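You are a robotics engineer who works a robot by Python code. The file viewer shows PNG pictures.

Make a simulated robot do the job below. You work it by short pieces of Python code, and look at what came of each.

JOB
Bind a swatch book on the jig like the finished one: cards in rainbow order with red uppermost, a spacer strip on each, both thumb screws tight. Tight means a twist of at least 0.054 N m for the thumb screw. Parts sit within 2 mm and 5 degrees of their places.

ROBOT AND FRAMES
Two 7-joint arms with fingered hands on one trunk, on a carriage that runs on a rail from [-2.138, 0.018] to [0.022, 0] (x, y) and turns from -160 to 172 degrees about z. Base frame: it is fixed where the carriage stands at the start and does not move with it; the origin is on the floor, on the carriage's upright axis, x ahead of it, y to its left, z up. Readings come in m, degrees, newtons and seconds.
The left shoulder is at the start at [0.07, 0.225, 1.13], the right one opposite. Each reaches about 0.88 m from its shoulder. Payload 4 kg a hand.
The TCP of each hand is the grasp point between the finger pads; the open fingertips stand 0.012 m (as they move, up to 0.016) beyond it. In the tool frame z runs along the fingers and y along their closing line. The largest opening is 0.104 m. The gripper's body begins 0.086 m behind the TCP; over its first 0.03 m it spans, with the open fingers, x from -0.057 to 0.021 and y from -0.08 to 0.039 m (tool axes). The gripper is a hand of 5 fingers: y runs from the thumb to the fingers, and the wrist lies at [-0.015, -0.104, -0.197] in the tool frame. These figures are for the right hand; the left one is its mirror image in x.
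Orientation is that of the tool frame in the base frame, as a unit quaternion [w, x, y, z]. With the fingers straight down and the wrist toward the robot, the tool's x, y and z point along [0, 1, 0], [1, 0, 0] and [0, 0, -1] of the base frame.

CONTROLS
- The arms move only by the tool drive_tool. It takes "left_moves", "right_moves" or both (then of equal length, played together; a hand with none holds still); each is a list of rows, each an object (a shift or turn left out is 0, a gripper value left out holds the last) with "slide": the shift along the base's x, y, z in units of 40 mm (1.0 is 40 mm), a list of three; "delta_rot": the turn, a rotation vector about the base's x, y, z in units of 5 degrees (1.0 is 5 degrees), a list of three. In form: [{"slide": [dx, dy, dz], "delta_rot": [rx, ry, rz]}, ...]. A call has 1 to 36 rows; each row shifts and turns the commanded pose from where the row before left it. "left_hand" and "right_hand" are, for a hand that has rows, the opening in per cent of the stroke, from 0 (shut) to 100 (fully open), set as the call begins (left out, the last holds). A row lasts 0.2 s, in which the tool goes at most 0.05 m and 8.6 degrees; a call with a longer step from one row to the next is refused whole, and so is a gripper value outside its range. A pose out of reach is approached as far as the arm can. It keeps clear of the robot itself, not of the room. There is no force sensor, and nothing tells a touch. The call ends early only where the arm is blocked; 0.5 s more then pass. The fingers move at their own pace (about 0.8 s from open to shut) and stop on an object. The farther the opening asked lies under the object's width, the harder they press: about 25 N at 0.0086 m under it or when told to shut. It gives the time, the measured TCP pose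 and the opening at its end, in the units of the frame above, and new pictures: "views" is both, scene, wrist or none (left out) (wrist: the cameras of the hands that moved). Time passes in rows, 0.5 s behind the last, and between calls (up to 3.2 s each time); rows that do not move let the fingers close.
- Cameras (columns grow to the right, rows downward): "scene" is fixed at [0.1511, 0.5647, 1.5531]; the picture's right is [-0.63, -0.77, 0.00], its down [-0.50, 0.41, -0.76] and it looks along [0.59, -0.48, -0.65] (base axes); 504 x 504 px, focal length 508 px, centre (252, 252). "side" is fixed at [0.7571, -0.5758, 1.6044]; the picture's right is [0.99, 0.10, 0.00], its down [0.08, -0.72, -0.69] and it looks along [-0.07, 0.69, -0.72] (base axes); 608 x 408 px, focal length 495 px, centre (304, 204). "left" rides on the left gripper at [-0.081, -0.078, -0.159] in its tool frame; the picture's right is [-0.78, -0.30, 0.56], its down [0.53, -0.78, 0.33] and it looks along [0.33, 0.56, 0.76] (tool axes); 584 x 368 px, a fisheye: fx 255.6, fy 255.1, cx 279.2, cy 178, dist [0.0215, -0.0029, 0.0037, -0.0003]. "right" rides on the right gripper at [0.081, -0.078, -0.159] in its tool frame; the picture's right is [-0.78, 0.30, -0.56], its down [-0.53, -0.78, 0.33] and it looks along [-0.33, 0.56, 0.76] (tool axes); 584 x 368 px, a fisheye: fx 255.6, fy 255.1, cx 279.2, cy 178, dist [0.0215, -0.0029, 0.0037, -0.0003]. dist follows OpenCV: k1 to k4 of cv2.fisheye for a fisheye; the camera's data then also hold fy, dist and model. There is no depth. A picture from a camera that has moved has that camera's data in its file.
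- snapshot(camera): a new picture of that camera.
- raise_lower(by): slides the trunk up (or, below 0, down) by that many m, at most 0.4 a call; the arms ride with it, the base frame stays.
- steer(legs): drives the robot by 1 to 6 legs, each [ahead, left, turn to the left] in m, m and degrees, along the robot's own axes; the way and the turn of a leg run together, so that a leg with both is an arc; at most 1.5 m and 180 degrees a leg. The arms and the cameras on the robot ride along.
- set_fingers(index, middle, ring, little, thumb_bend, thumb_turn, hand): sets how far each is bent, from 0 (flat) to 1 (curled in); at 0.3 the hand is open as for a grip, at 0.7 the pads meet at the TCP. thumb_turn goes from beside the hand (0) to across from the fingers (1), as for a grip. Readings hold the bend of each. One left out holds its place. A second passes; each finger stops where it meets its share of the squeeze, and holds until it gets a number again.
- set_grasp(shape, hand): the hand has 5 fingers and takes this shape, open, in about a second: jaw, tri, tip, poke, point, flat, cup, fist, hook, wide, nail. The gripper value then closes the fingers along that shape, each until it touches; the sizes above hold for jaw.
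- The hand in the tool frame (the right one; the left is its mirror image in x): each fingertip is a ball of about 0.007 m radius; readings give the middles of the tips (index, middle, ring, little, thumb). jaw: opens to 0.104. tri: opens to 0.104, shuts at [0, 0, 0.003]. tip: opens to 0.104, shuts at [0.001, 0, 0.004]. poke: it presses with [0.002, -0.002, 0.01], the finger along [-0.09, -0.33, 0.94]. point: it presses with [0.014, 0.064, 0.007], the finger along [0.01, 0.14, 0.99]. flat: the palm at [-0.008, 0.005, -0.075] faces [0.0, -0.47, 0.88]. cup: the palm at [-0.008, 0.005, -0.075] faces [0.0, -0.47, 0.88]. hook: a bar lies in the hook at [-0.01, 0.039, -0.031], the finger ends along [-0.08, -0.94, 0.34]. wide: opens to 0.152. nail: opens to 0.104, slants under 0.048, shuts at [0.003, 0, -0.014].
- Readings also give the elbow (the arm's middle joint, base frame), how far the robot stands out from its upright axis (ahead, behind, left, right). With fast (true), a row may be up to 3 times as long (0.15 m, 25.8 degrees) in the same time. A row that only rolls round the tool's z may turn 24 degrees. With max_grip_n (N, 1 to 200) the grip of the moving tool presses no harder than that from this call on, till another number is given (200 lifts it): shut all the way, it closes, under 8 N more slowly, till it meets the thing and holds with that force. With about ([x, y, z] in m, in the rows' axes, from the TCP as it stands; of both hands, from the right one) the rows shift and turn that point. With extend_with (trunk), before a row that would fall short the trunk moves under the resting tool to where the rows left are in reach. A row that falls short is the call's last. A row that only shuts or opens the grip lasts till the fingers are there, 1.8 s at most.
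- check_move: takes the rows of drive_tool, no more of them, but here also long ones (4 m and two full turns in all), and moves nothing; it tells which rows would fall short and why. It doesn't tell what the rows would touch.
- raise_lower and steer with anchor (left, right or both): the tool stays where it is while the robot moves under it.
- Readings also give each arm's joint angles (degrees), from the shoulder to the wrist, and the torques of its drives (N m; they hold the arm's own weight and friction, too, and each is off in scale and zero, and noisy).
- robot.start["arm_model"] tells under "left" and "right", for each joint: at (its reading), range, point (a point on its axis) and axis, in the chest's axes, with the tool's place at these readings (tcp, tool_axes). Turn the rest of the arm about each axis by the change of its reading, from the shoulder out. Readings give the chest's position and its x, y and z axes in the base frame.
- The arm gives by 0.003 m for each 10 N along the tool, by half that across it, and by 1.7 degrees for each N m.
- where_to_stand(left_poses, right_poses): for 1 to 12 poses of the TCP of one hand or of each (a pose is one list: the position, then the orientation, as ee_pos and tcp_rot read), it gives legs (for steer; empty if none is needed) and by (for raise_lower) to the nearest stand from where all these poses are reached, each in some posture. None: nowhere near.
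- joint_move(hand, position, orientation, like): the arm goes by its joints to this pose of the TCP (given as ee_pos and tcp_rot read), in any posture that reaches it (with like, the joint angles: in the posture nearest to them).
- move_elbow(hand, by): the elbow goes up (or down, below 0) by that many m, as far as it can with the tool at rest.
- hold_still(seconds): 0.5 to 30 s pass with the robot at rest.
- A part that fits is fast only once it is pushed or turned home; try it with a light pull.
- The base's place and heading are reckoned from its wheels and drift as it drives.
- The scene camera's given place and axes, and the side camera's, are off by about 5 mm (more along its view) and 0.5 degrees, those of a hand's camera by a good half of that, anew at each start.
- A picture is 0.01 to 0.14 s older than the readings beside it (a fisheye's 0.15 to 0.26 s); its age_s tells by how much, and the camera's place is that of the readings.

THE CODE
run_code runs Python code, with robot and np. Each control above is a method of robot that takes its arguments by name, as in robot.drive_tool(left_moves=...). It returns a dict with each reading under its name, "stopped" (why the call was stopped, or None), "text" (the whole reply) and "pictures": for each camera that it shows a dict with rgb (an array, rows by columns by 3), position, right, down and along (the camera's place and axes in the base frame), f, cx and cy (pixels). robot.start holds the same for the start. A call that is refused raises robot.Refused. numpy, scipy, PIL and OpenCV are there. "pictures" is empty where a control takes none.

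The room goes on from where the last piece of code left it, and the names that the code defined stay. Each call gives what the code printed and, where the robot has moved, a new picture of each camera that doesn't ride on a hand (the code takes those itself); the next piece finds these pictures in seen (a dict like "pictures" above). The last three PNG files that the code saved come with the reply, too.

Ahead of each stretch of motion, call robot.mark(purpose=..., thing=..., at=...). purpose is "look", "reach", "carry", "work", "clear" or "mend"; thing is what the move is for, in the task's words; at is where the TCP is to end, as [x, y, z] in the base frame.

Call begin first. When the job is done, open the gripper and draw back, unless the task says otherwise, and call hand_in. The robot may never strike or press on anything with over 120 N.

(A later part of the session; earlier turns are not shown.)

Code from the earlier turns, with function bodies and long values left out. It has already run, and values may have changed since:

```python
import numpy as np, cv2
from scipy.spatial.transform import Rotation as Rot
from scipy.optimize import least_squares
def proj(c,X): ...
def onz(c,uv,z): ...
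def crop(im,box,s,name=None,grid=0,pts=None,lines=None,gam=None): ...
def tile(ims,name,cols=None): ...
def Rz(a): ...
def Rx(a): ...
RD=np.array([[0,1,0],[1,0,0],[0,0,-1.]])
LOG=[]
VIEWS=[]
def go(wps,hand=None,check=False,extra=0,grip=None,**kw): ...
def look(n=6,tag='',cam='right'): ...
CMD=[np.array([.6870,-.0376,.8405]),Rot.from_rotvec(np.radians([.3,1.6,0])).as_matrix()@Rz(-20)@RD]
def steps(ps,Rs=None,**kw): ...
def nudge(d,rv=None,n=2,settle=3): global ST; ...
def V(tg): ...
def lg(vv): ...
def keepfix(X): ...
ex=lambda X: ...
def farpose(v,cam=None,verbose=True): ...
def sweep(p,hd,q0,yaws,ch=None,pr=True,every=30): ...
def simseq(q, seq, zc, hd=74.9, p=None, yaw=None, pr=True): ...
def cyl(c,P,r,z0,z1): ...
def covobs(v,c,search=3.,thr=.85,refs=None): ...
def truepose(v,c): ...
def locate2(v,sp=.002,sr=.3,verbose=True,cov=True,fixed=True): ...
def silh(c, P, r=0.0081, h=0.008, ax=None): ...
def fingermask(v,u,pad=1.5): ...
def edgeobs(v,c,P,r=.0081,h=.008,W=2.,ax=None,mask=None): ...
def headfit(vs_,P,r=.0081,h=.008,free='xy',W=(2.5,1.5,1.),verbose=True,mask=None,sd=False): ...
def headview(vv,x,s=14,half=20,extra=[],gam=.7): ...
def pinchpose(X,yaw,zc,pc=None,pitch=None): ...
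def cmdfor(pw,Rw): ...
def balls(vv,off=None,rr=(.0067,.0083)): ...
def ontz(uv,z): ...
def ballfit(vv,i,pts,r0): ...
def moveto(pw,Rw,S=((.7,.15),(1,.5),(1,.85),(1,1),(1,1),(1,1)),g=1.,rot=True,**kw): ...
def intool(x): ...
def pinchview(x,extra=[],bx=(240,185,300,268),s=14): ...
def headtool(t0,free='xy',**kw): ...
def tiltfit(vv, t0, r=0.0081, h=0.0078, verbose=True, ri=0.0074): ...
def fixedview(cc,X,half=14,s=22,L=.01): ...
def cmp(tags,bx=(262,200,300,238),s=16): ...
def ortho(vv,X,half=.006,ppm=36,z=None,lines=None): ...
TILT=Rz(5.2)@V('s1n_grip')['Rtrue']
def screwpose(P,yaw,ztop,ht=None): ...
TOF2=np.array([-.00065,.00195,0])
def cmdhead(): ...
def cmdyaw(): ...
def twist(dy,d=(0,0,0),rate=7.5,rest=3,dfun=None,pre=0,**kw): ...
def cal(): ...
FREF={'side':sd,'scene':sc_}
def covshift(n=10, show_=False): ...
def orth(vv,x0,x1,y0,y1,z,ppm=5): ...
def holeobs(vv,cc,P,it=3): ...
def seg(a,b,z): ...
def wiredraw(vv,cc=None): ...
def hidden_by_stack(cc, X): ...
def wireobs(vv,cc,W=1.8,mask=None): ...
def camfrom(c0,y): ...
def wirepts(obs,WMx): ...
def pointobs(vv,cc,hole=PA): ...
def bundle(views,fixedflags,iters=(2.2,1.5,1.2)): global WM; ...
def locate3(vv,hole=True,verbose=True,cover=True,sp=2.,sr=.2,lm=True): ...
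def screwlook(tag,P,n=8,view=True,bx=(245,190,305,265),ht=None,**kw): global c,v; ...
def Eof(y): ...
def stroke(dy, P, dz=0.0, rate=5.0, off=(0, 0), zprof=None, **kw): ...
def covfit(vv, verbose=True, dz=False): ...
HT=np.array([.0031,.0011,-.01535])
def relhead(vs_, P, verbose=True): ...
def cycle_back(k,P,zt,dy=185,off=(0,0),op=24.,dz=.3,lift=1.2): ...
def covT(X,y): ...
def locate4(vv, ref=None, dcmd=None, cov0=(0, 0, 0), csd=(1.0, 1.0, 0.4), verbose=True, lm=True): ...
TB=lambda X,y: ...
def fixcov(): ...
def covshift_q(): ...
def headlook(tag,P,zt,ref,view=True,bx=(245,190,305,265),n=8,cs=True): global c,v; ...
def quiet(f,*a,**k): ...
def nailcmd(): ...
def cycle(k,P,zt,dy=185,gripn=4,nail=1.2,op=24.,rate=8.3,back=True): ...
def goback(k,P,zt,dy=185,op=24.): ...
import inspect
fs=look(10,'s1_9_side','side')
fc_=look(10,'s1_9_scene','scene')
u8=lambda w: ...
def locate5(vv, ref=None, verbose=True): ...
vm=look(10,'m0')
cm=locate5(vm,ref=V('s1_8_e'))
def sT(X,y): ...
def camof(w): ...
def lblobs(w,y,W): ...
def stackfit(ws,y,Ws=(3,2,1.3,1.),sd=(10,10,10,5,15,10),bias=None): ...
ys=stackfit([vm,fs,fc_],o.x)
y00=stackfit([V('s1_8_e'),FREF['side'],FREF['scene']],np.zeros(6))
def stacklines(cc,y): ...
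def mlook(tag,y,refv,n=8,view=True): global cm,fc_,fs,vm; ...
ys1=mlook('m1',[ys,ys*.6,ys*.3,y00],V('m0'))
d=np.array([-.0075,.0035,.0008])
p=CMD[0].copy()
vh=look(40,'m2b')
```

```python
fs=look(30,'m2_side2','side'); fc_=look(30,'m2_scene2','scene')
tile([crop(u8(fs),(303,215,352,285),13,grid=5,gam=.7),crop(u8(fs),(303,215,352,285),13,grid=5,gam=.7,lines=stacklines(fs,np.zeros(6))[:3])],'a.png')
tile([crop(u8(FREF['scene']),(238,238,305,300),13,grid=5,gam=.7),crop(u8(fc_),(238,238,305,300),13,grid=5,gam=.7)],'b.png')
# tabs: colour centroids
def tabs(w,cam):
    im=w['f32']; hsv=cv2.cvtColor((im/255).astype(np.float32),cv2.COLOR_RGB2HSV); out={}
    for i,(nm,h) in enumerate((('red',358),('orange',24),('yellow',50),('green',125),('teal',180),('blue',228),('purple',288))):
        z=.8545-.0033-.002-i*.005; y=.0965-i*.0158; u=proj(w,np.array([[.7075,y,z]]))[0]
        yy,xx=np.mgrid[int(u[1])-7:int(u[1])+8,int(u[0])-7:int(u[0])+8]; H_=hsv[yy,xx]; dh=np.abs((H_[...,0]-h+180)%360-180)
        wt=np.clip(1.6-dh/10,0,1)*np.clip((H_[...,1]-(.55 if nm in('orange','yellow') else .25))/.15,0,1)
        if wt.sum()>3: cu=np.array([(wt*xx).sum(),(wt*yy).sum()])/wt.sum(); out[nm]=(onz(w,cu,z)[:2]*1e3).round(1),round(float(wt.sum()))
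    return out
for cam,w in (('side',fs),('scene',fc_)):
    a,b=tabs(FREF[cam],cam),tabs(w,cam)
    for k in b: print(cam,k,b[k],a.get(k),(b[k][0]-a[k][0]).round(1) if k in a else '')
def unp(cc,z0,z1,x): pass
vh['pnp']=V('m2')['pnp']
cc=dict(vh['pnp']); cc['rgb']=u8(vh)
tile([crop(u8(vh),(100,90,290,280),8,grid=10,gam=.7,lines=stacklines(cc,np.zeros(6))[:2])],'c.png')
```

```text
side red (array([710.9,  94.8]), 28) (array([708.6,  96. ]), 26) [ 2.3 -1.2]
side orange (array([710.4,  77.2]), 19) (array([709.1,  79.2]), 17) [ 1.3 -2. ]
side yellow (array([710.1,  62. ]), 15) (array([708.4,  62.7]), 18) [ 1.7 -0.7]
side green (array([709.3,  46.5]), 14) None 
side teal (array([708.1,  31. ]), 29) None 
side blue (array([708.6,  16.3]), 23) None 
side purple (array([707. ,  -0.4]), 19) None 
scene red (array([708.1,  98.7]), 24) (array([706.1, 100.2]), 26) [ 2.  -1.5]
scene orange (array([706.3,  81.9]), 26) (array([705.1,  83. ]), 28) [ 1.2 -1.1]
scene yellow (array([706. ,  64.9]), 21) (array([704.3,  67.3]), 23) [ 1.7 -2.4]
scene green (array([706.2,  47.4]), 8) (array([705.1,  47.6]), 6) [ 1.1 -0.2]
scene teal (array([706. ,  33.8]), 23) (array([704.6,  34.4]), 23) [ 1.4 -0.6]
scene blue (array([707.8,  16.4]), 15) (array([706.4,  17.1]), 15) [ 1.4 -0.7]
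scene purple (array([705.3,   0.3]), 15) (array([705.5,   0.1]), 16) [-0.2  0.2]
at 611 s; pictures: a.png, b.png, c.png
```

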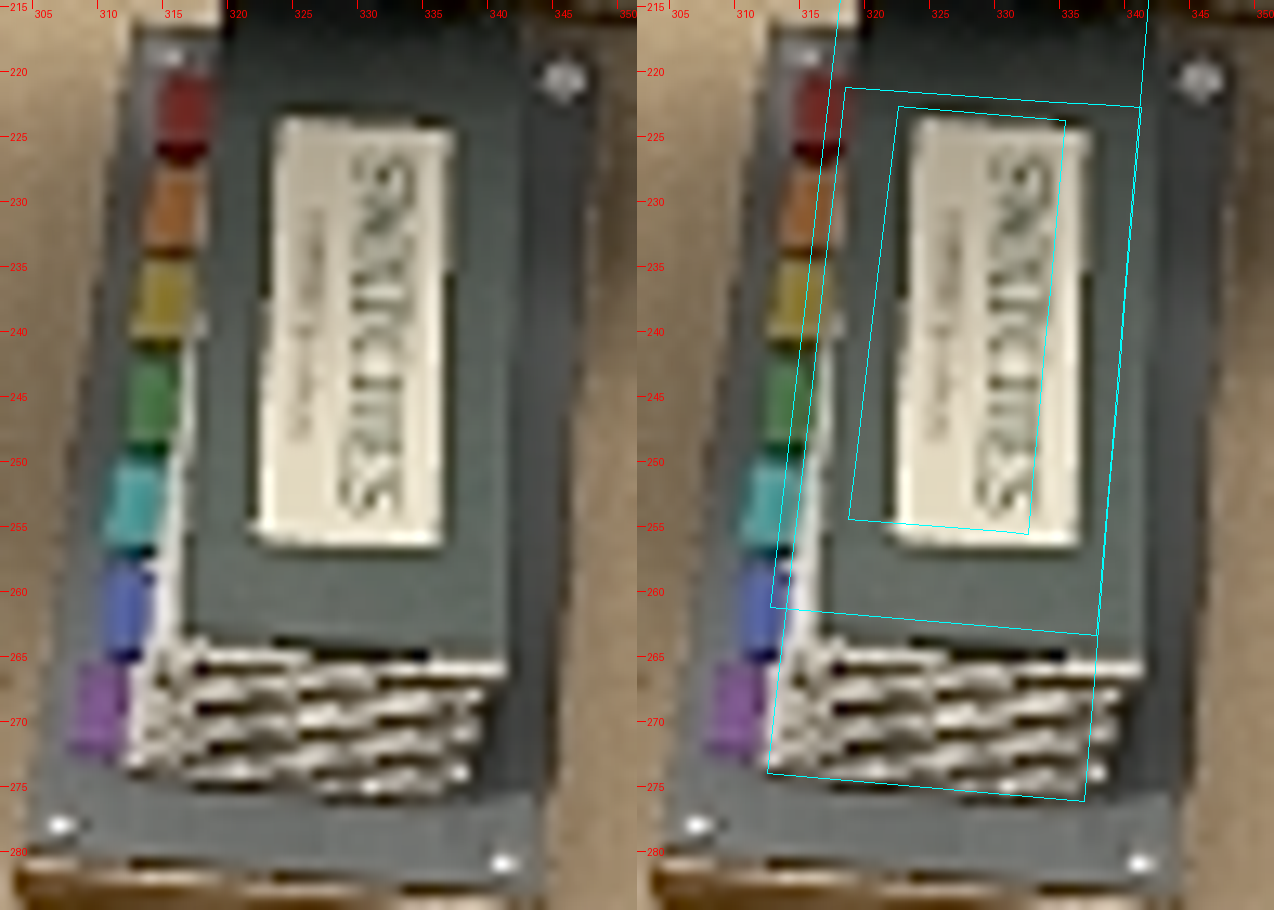

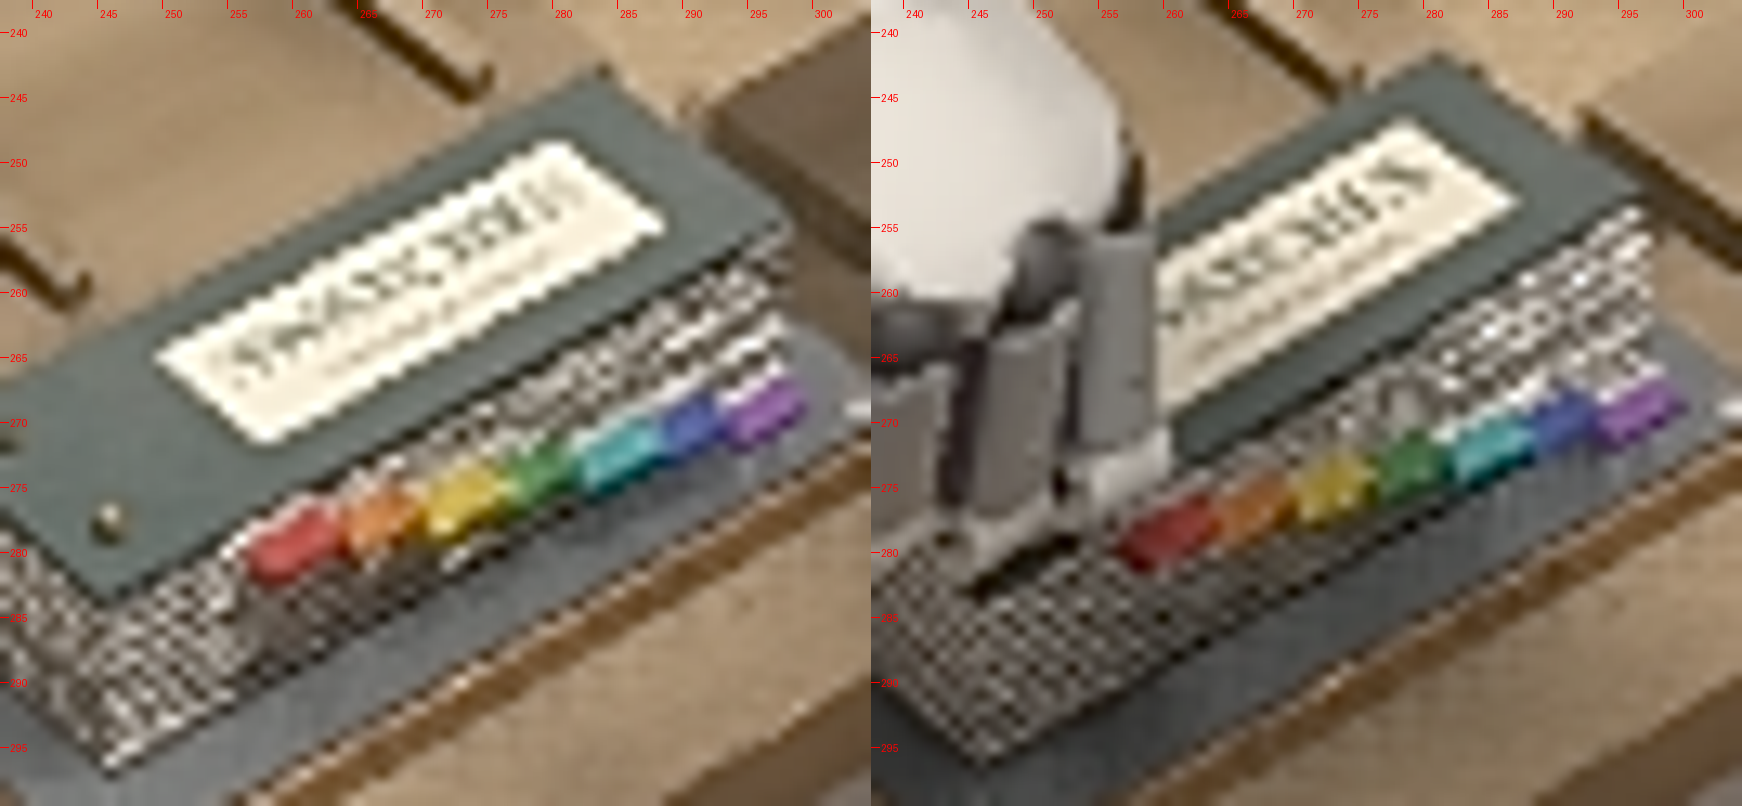

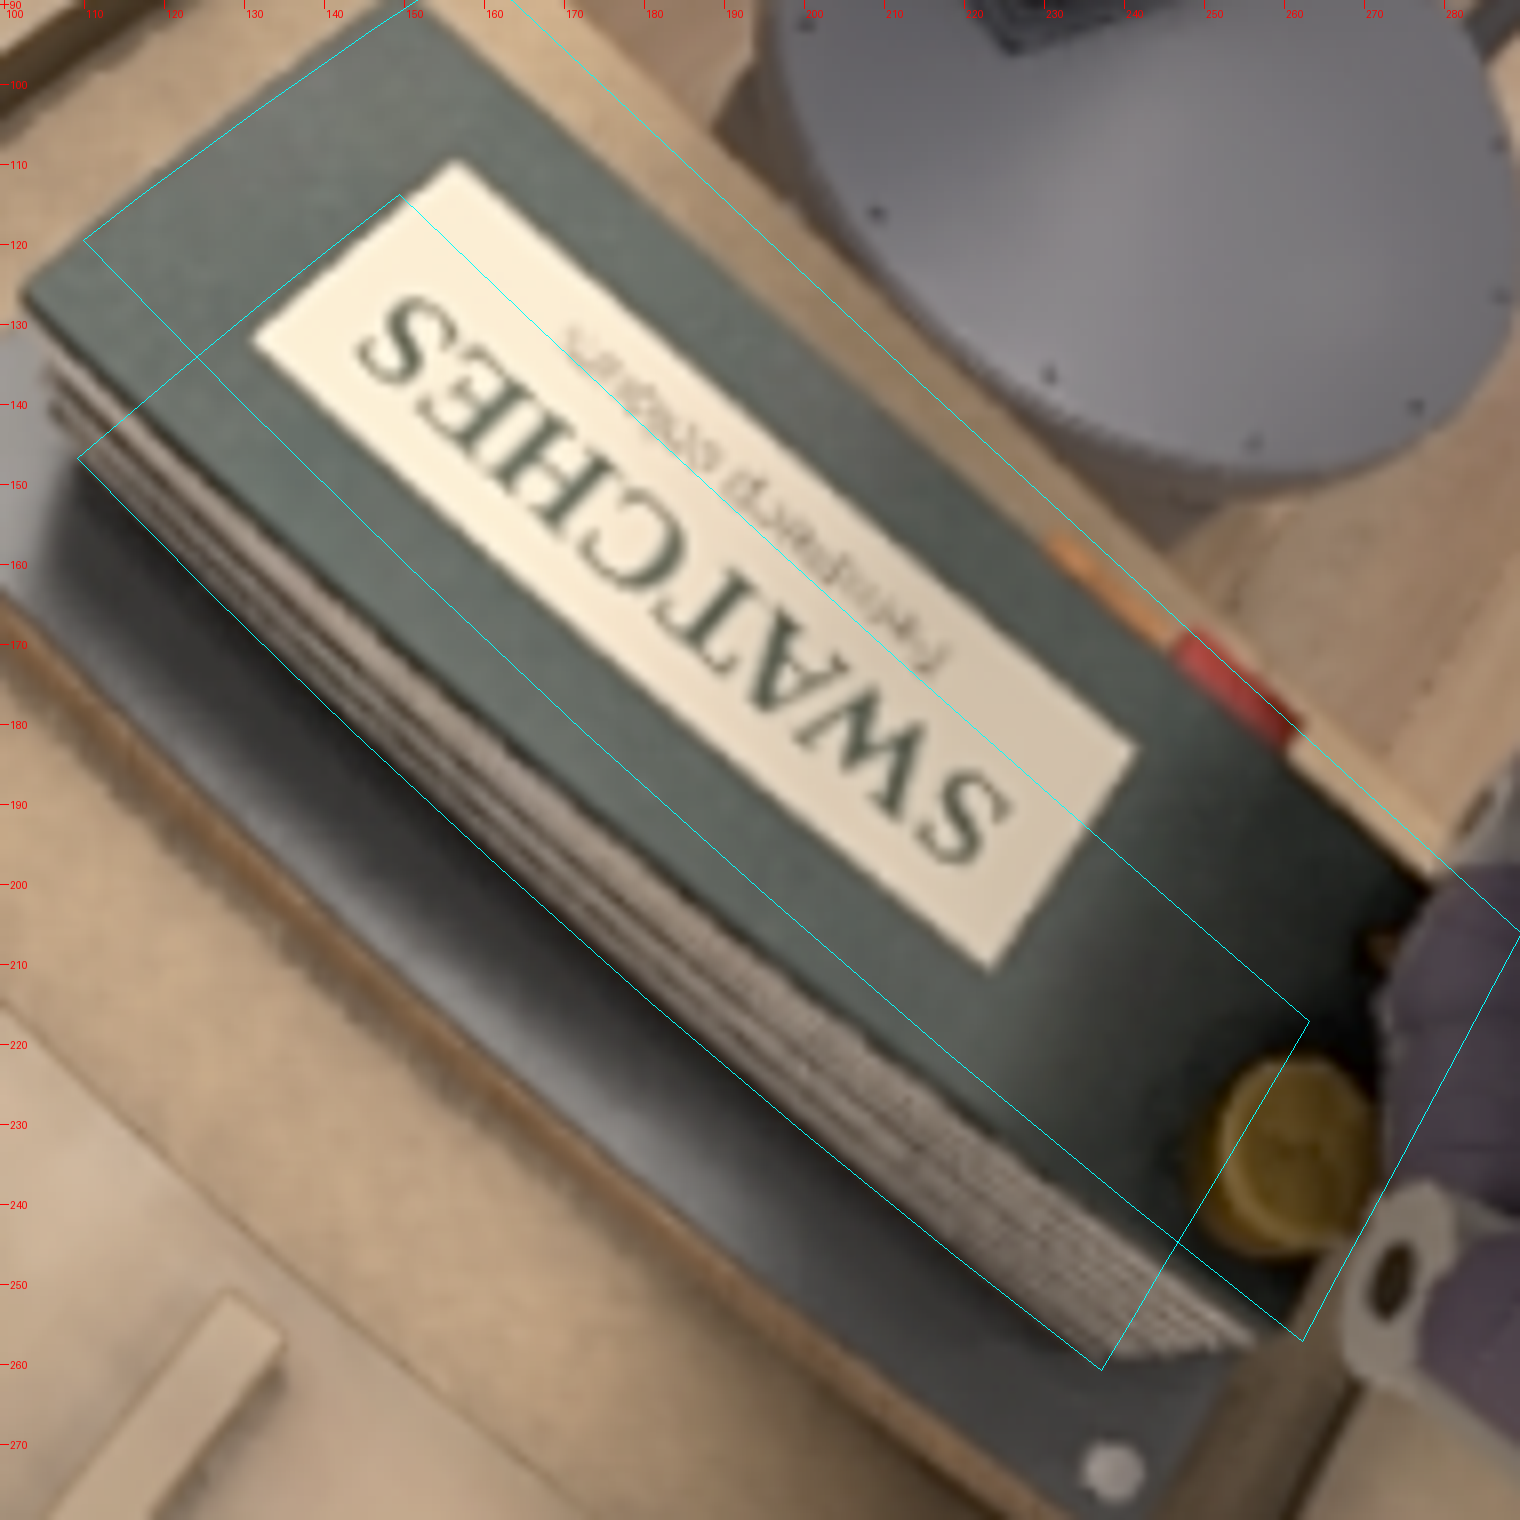

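```python
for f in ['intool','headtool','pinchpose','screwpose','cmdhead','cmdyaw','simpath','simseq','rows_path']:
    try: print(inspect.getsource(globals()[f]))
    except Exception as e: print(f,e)
for r in LOG:
    if r['right_shape'] in('jaw','tri') : print(r['clock'],r['right_shape'],r['right_width'],r['right_bend'],r['right_fingertips']) if (r['right_shape']=='tri' or r['clock']<30) else None
print([(k['tag'],k.get('width')) for k in VIEWS][:3], VIEWS[0].keys())
w0=V('after turn'); wt=V('front_tri')
tile([crop(w0['rgb'],(180,20,460,368),3,grid=20,gam=.7),crop(wt['rgb'],(180,20,460,368),3,grid=20,gam=.7)],'a.png')
```

```text
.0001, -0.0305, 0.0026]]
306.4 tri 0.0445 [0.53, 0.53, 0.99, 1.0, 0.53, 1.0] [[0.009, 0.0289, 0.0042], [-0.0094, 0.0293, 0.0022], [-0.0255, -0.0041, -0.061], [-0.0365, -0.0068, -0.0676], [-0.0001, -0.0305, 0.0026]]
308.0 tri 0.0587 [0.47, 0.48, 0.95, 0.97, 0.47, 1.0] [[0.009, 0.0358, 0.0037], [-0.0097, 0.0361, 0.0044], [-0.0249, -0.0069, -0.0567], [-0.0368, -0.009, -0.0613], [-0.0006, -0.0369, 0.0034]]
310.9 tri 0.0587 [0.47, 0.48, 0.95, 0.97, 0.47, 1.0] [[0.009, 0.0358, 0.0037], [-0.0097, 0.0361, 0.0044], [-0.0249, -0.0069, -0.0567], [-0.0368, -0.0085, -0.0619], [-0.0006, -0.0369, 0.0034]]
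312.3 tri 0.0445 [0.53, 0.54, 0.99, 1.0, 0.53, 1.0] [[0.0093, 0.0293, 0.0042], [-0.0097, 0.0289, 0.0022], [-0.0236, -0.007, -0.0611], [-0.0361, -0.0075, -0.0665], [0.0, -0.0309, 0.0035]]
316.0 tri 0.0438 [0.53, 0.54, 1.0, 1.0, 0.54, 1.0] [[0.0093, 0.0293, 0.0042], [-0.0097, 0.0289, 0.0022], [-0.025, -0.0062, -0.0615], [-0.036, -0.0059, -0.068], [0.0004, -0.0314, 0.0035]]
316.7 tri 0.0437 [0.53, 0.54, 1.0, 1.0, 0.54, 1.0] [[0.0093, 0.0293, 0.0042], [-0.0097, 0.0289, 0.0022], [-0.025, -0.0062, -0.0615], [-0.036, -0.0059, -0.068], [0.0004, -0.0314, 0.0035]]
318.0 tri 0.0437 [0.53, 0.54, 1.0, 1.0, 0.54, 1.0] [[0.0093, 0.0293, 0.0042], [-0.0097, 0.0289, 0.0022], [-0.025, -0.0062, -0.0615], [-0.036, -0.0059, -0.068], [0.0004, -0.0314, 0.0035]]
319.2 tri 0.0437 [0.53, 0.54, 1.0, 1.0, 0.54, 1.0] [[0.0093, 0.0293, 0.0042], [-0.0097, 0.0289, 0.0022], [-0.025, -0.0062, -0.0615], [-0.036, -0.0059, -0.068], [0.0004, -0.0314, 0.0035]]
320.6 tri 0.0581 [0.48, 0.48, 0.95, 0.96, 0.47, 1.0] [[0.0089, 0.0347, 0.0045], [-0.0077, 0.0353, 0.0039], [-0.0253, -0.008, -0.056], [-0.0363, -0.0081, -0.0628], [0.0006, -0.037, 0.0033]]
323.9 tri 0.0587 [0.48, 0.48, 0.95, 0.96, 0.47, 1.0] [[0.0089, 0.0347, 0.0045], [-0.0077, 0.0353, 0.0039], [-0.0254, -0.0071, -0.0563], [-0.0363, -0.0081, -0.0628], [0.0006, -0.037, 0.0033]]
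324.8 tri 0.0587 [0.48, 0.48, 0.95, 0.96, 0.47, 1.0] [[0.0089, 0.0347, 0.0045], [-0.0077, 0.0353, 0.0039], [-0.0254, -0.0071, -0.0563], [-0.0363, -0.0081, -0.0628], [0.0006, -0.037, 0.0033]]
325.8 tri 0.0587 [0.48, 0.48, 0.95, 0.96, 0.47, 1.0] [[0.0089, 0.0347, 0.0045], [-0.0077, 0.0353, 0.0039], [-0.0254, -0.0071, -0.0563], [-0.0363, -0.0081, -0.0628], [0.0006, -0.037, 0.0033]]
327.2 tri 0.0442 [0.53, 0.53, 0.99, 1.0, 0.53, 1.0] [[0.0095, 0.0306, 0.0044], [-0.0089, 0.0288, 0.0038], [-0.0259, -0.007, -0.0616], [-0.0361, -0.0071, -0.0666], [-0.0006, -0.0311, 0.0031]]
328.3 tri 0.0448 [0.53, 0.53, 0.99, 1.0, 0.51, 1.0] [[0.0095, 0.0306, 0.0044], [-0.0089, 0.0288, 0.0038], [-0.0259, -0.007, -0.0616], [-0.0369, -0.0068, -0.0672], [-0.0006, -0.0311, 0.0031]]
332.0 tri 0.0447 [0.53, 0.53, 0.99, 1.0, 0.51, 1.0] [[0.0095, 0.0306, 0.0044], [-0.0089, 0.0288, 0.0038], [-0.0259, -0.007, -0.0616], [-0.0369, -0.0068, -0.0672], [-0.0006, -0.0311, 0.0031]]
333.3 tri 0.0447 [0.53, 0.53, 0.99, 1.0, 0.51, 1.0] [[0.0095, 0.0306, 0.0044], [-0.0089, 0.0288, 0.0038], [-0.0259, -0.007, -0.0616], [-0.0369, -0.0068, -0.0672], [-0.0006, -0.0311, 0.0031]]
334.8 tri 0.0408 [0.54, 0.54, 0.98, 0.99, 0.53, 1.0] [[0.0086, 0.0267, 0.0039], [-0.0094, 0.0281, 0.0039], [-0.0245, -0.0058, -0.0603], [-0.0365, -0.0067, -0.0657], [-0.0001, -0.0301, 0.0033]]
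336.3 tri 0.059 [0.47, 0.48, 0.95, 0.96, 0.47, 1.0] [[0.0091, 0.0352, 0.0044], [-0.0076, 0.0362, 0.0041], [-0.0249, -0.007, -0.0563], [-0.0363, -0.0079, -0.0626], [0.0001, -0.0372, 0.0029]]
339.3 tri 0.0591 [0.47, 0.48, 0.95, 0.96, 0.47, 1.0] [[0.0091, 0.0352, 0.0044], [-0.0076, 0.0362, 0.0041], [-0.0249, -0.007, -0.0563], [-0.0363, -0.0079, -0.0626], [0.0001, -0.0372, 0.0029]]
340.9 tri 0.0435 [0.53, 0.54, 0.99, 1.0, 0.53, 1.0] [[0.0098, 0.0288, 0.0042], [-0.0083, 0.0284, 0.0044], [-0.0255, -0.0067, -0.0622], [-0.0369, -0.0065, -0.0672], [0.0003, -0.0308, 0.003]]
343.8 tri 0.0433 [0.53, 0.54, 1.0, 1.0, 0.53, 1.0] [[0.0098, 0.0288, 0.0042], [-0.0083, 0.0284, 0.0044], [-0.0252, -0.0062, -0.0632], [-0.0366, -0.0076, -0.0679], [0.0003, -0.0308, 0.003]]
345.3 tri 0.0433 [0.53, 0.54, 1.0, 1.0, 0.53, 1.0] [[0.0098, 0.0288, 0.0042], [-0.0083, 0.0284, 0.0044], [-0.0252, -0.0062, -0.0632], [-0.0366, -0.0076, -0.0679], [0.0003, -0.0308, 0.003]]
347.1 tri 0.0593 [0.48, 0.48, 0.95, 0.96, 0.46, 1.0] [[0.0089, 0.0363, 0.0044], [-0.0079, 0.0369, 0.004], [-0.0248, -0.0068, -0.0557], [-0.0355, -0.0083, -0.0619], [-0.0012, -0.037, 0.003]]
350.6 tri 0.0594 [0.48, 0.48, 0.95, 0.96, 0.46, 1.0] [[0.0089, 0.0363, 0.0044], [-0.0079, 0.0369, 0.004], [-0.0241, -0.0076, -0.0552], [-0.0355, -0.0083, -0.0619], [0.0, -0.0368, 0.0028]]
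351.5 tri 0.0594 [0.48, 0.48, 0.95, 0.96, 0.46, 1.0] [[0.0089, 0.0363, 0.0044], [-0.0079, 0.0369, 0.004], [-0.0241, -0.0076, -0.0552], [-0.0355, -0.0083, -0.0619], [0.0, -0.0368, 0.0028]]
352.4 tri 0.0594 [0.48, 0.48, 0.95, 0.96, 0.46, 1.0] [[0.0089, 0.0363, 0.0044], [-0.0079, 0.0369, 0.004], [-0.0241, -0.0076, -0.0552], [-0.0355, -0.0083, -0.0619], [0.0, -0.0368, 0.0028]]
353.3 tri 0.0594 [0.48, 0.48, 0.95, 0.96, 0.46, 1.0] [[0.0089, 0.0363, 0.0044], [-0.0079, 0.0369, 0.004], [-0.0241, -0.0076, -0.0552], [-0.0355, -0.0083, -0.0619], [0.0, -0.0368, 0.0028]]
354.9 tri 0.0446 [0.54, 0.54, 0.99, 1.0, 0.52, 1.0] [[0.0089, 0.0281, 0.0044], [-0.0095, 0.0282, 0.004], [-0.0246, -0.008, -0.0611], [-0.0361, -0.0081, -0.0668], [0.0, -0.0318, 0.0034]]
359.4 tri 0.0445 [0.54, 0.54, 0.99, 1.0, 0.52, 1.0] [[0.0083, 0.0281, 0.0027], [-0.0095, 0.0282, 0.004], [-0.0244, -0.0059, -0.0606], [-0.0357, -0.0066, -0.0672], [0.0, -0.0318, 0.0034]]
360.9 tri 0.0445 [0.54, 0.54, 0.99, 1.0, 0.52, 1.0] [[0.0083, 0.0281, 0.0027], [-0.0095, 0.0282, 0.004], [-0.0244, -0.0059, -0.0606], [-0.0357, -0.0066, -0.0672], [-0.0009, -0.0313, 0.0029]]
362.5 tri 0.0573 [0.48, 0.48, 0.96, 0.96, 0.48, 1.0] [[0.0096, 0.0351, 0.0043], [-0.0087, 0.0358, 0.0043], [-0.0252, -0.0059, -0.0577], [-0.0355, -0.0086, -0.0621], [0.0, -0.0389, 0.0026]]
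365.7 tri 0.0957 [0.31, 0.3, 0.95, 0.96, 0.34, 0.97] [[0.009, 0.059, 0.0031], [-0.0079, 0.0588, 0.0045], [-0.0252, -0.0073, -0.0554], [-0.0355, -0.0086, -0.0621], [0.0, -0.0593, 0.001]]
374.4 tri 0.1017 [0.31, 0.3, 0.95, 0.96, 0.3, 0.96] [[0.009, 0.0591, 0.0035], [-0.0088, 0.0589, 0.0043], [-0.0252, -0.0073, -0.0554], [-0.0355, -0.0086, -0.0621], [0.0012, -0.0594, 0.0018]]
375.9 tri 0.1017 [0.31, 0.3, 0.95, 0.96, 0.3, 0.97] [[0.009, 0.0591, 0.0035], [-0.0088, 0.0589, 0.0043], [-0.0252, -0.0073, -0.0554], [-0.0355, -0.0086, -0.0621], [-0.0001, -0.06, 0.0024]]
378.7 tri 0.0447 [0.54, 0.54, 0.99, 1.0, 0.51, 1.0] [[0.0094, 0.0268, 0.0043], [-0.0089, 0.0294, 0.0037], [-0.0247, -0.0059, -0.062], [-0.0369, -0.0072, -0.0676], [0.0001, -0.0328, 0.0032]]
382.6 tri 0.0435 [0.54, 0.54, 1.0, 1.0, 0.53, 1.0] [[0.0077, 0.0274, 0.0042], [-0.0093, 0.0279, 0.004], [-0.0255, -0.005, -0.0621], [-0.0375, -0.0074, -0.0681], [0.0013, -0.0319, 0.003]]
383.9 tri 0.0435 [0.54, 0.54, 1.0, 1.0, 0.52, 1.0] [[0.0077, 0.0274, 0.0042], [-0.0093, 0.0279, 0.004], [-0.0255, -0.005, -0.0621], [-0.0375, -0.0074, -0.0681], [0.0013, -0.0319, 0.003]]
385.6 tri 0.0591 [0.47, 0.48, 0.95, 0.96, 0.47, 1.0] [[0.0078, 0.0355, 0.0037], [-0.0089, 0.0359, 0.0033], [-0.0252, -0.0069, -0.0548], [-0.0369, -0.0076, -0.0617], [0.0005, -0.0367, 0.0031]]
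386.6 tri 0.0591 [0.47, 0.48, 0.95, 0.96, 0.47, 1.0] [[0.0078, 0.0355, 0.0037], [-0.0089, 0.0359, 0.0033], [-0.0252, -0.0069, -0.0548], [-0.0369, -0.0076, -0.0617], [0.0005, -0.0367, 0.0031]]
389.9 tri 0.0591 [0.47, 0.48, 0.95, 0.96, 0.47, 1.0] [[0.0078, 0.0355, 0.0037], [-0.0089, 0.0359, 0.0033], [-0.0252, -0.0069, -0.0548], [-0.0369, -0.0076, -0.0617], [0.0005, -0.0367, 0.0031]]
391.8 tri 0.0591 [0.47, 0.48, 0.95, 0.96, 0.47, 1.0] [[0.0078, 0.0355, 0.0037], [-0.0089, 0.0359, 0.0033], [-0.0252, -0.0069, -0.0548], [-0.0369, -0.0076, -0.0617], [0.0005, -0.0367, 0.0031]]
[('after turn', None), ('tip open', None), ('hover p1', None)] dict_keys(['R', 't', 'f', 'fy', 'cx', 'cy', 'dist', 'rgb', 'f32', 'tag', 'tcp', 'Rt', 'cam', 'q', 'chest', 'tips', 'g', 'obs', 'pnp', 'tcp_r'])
at 611 s; pictures: a.png
```

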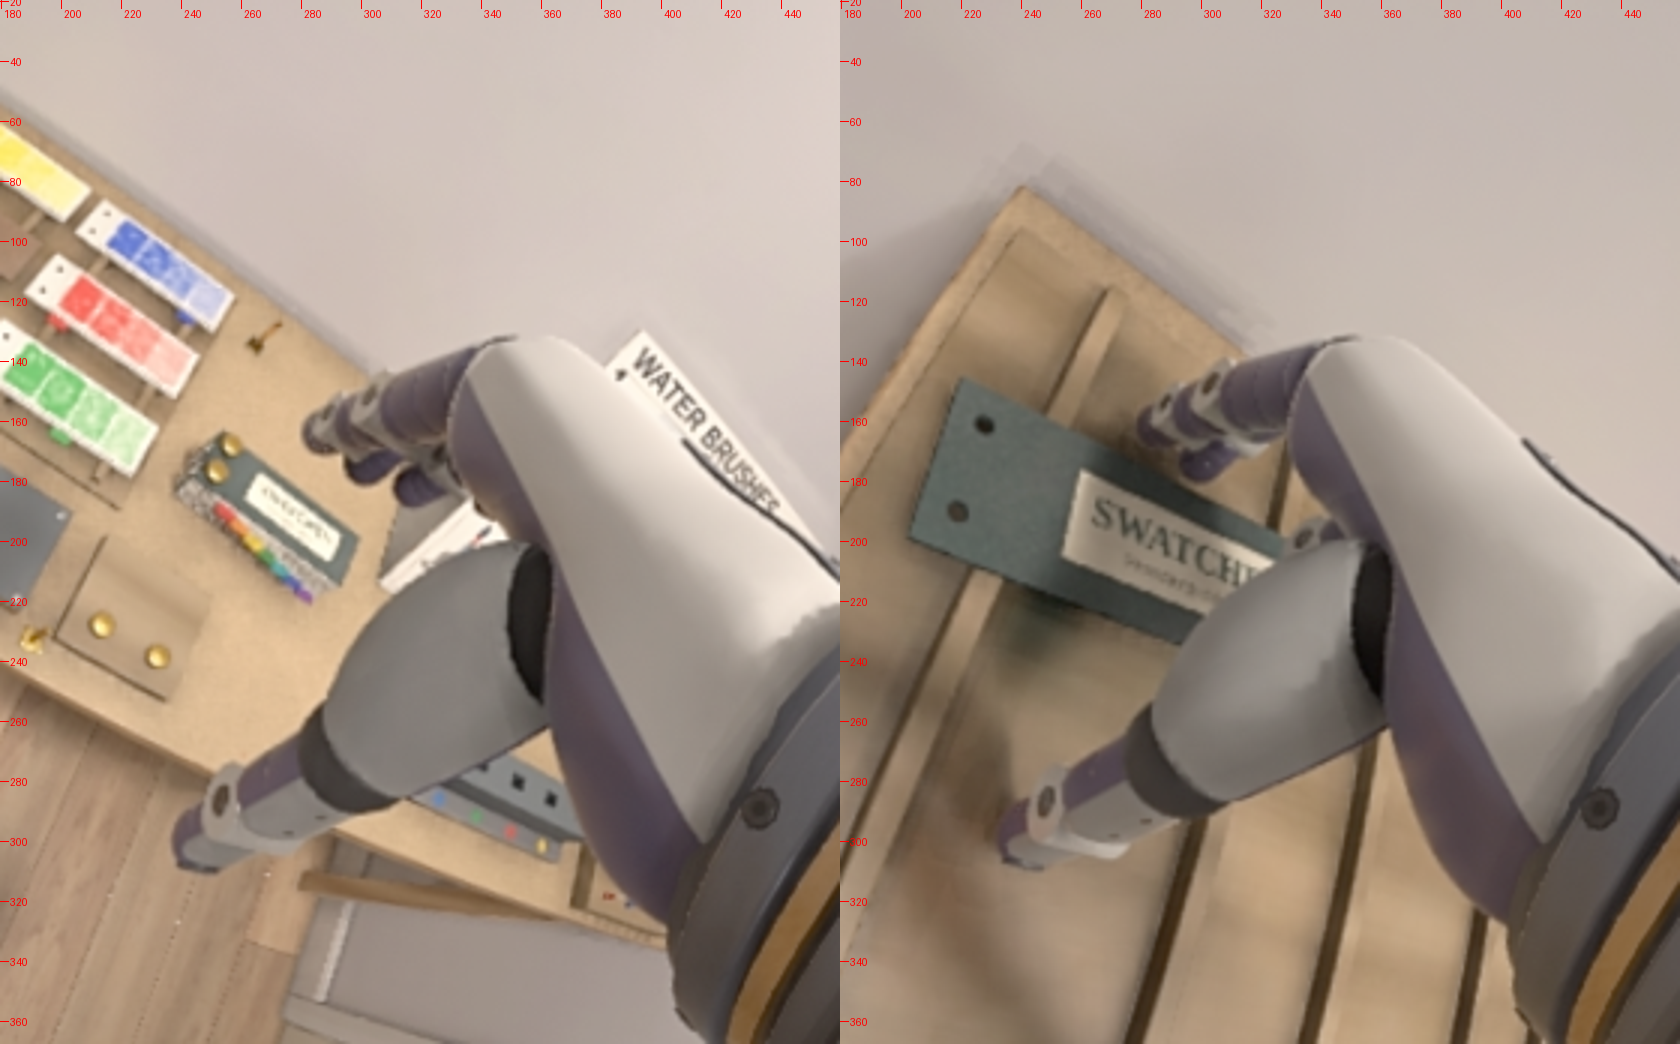

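```python
tc=dict(vm['pnp']); tc['t']=vm['Rtrue'].T@(tc['t']-vm['ptrue']); tc['R']=tc['R']@vm['Rtrue']   # camera in tool frame
print(tc['t'],tc['R'])
def ray(cc,u):
    P1=least_squares(lambda a:proj(cc,(cc['t']+cc['R'].T@np.r_[a,1.]*.2)[None])[0]-u,[0,0]).x; d=cc['R'].T@np.r_[P1,1.]; return d/np.linalg.norm(d)
def onx(u,x): d=ray(tc,np.array(u,float)); return tc['t']+d*(x-tc['t'][0])/d[0]
tipsj=np.array([[0.006,0.059,0.003],[-0.011,0.059,0.004],[-0.028,0.06,0],[0,-.06,.002]]); print(proj(tc,tipsj))
print(w0['tips'],wt['tips'])
ball=lambda C_,r=.006:[proj(tc,C_+r*(np.cos(np.linspace(0,6.3,30))[:,None]*e1+np.sin(np.linspace(0,6.3,30))[:,None]*e2)) for d in [(C_-tc['t'])/np.linalg.norm(C_-tc['t'])] for e1 in [np.cross(d,[0,0,1])/np.linalg.norm(np.cross(d,[0,0,1]))] for e2 in [np.cross(d,e1)]]
Lz=lambda T_:sum([ball(np.array(t))+[proj(tc,np.array(t)-np.outer(np.linspace(0,.045,10),[0,0,1]))] for t in T_],[])
tile([crop(w0['rgb'],(272,130,342,195),13,grid=5,gam=.7,lines=Lz(tipsj[:2])),crop(wt['rgb'],(272,130,342,195),13,grid=5,gam=.7,lines=Lz([[.009,.059,.0035],[-.0088,.059,.0043]]))],'a.png')
for u in ((289,157.5),(302,151.5)): print([ (onx(u,x)*1e3).round(1) for x in (.012,.0135)])
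```

```text
[ 0.08154268 -0.07723568 -0.16042081] [[-0.77544839  0.28940627 -0.56118073]
 [-0.53210652 -0.7779905   0.33405604]
 [-0.33991536  0.55765114  0.75728644]]
[[286.33474546 165.33559948]
 [300.00602768 176.00055788]
 [316.57605171 183.50323567]
 [245.55469645 301.37604837]]
[[ 0.0064  0.0583  0.0028]
 [-0.0113  0.0597  0.0035]
 [-0.0276  0.0583 -0.0004]
 [-0.042   0.0567 -0.0192]
 [-0.0001 -0.0589  0.0027]] [[ 0.009   0.0591  0.0035]
 [-0.0088  0.0589  0.0043]
 [-0.0252 -0.0073 -0.0554]
 [-0.0355 -0.0086 -0.0621]
 [ 0.0012 -0.0594  0.0018]]
[array([12. , 57.1, -9.6]), array([ 13.5,  54.2, -12.9])]
[array([ 12. ,  53.4, -28.4]), array([ 13.5,  50.6, -31.2])]
at 611 s; pictures: a.png
```

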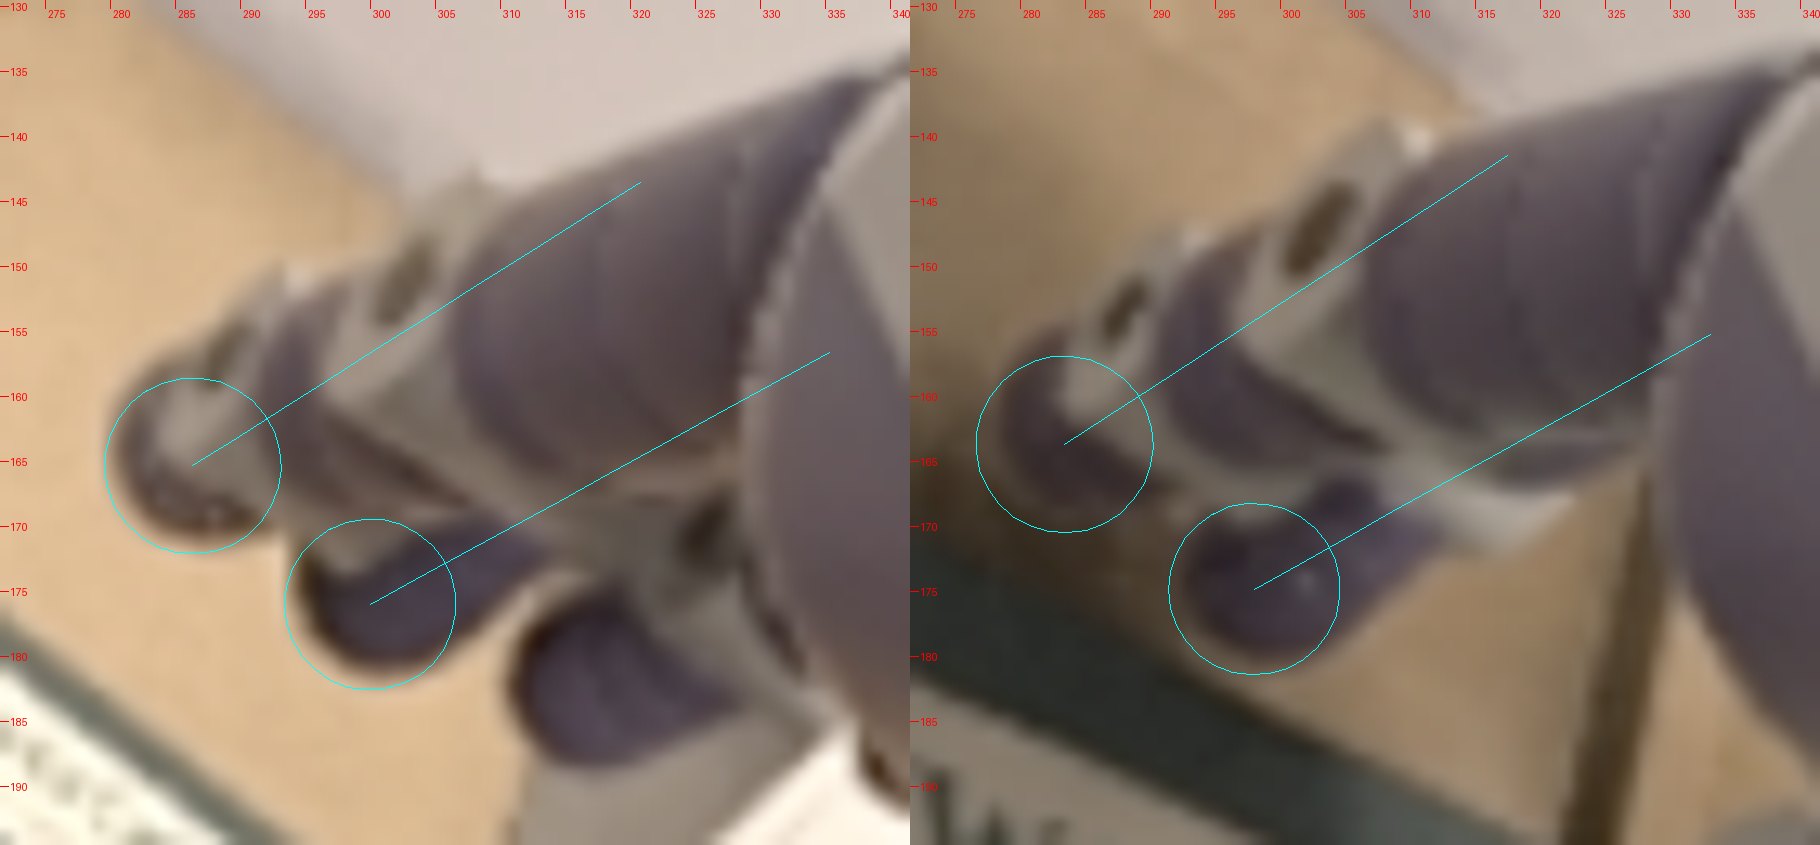

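```python
wa=V('red_grip'); wb=V('red_rel'); print(wa['tips'],wb['tips'])
Ta=[[.009,.0285,.004],[-.009,.0285,.004],[0,-.0315,.003]]; Tb=[[.009,.036,.004],[-.008,.036,.004],[0,-.037,.003]]
tile([crop(u8(wa),(235,135,345,300),8,grid=10,gam=.7,lines=Lz(Ta)),crop(u8(wb),(235,135,345,300),8,grid=10,gam=.7,lines=Lz(Tb))],'a.png')
```

```text
[[ 0.0098  0.0288  0.0042]
 [-0.0083  0.0284  0.0044]
 [-0.0255 -0.0067 -0.0622]
 [-0.0369 -0.0065 -0.0672]
 [ 0.0003 -0.0308  0.003 ]] [[ 0.0089  0.0363  0.0044]
 [-0.0079  0.0369  0.004 ]
 [-0.0248 -0.0068 -0.0557]
 [-0.0355 -0.0083 -0.0619]
 [-0.0012 -0.037   0.003 ]]
at 611 s; pictures: a.png
```

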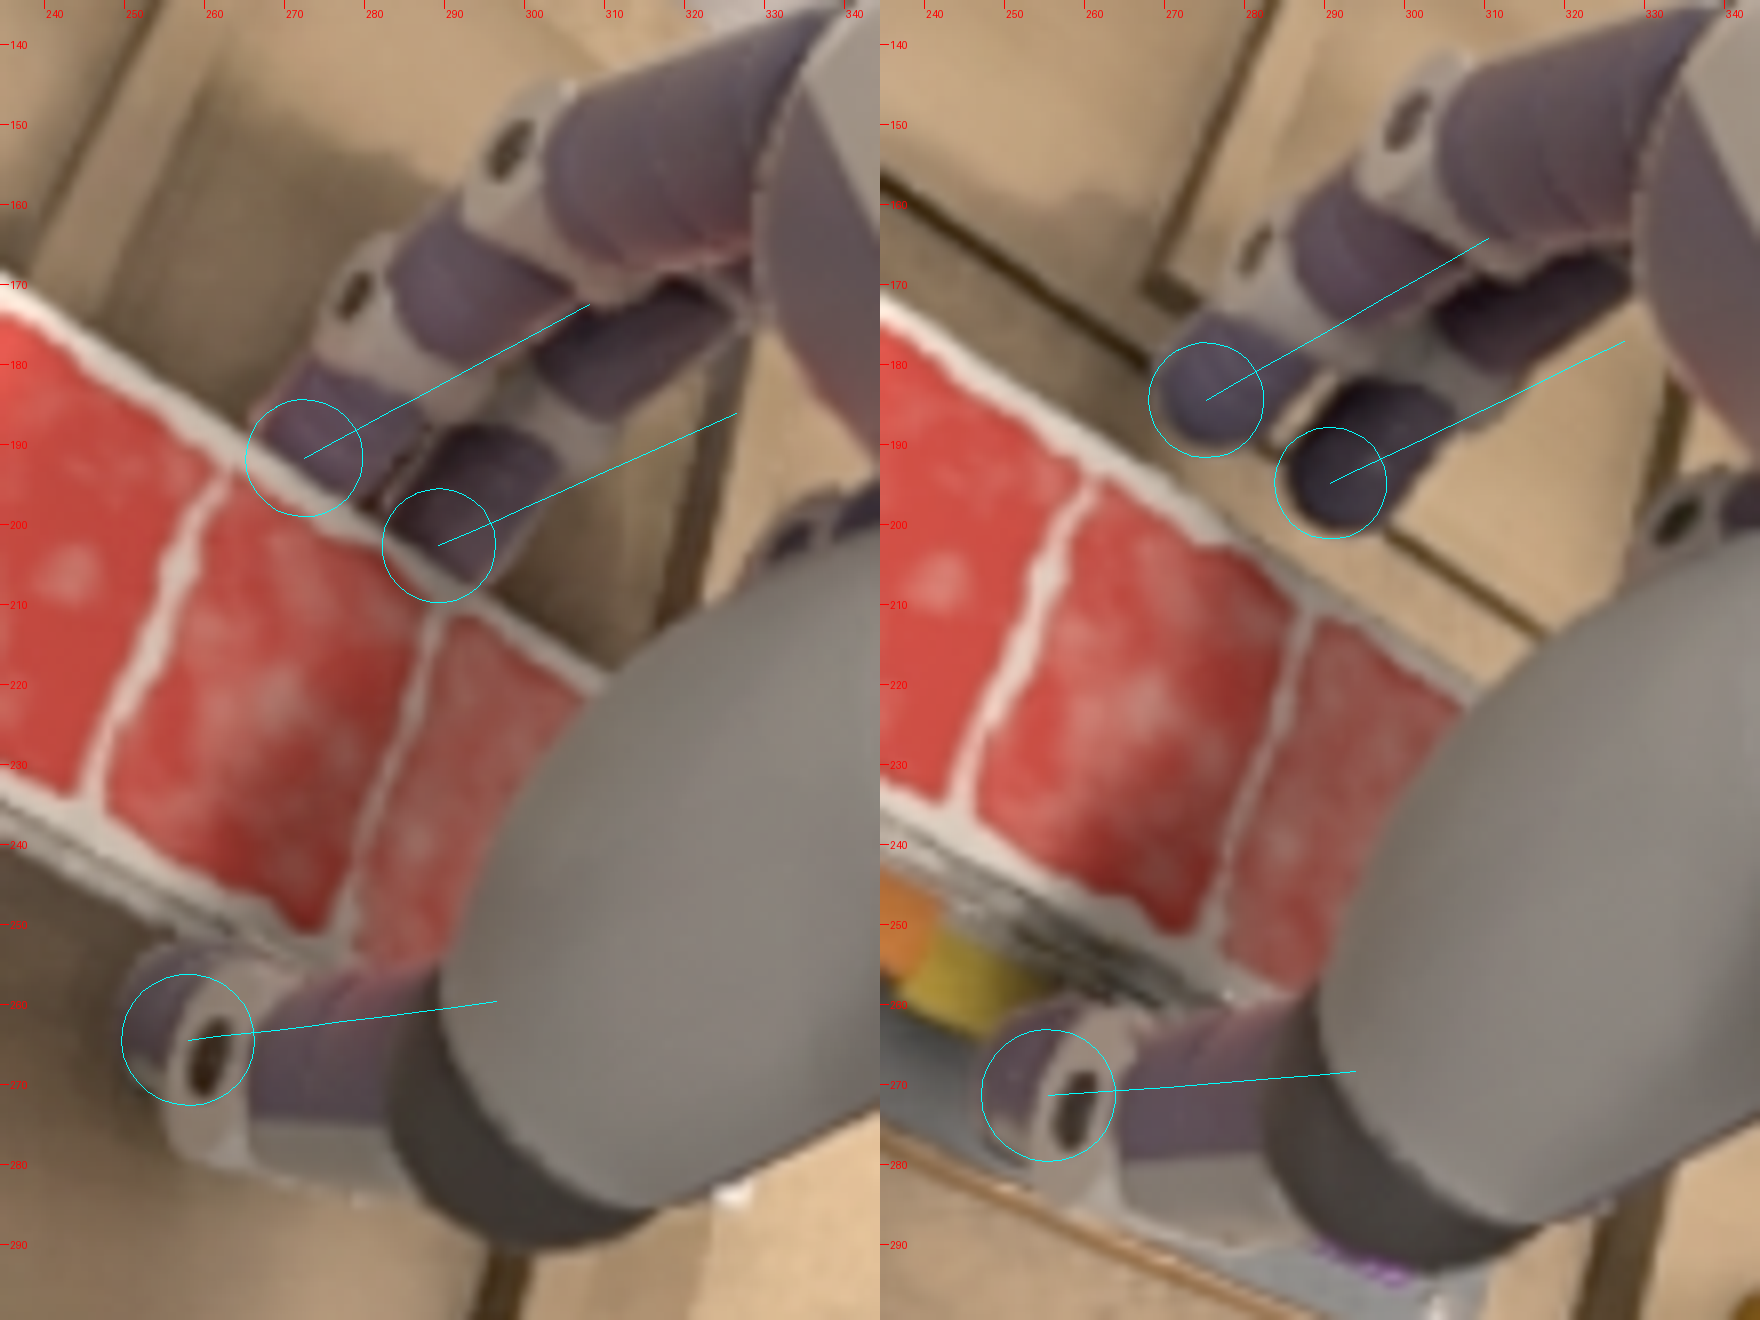

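```python
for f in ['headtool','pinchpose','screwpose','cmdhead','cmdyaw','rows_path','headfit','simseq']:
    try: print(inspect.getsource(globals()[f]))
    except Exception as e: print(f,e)
print(HT,TOF2,np.degrees(Rot.from_matrix(TILT).as_rotvec()) if np.shape(TILT)==(3,3) else TILT)
print([ (onx((334,199),x)*1e3).round(1) for x in (-.018,-.016)], [(onx(u,.0155)*1e3).round(1) for u in ((278.8,171.3),(298.4,153.3))],(onx((260.5,266),.008)*1e3).round(1))
RSQ=Rz(-45)@RD@Rx(12); KS=np.array([0,.0545,-.017]); CORN=np.array([.7595,-.0075,.853])
pSQ=CORN-RSQ@KS; print(pSQ,RSQ@np.array([0,np.sin(.209),np.cos(.209)]),'thumb',pSQ+RSQ@np.array([0,-.0595,.002]),'tips',pSQ+RSQ@np.array([.009,.059,.0035]),pSQ+RSQ@np.array([-.009,.059,.004]))
pre=pSQ+[.012,-.007,0]-np.array([.0015,.001,-.0015])
wps=[(CMD[0]+[-.001,0,.018],CMD[1]),(np.array([.735,.08,.89]),Rz(-110)@RD@Rx(5)),(pre+[0,0,.042],RSQ)]
go(wps+[(pre,RSQ)],check=True)
```

```text
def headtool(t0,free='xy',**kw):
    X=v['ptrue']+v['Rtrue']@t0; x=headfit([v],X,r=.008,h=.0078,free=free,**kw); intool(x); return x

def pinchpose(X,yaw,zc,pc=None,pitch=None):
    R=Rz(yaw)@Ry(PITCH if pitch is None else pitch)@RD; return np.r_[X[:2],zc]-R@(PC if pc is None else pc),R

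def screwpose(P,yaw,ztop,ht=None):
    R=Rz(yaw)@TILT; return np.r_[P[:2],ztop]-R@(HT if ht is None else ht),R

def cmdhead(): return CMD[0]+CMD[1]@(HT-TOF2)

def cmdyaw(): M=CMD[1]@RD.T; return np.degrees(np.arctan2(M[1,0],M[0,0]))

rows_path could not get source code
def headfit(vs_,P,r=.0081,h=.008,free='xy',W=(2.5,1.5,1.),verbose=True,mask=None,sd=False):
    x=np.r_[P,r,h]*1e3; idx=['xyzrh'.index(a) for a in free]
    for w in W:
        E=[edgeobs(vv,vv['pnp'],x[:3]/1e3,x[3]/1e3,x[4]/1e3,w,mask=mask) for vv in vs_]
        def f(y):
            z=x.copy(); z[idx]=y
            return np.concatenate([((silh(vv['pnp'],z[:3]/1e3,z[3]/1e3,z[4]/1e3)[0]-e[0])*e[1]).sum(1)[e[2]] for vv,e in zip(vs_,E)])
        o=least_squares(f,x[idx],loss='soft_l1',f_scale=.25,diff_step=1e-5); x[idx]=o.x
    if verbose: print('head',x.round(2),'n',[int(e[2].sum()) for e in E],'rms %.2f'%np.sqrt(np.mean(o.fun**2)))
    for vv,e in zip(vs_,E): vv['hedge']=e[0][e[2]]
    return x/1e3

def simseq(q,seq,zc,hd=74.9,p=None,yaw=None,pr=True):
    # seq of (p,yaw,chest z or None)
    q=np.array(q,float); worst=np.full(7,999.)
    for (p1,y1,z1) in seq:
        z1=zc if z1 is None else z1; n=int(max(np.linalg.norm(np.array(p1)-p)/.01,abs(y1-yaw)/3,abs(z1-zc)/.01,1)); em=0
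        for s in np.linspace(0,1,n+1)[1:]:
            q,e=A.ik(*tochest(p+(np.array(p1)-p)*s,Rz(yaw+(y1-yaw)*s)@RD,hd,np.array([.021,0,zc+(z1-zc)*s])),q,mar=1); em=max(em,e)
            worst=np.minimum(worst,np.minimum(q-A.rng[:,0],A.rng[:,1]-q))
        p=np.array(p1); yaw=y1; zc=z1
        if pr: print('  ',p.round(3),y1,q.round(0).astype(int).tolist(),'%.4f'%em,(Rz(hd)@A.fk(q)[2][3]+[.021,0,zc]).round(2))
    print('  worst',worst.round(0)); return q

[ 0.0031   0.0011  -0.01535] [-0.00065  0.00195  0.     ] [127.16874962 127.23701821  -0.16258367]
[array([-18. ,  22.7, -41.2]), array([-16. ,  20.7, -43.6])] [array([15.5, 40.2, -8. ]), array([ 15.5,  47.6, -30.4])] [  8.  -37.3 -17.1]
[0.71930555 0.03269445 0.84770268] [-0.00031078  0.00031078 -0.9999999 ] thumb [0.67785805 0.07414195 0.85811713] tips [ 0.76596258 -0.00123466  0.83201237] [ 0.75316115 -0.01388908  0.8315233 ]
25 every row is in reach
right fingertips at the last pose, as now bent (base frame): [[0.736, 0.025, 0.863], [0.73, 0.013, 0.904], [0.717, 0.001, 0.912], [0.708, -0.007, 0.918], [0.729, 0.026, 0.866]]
at 613 s; pictures: scene, side
```

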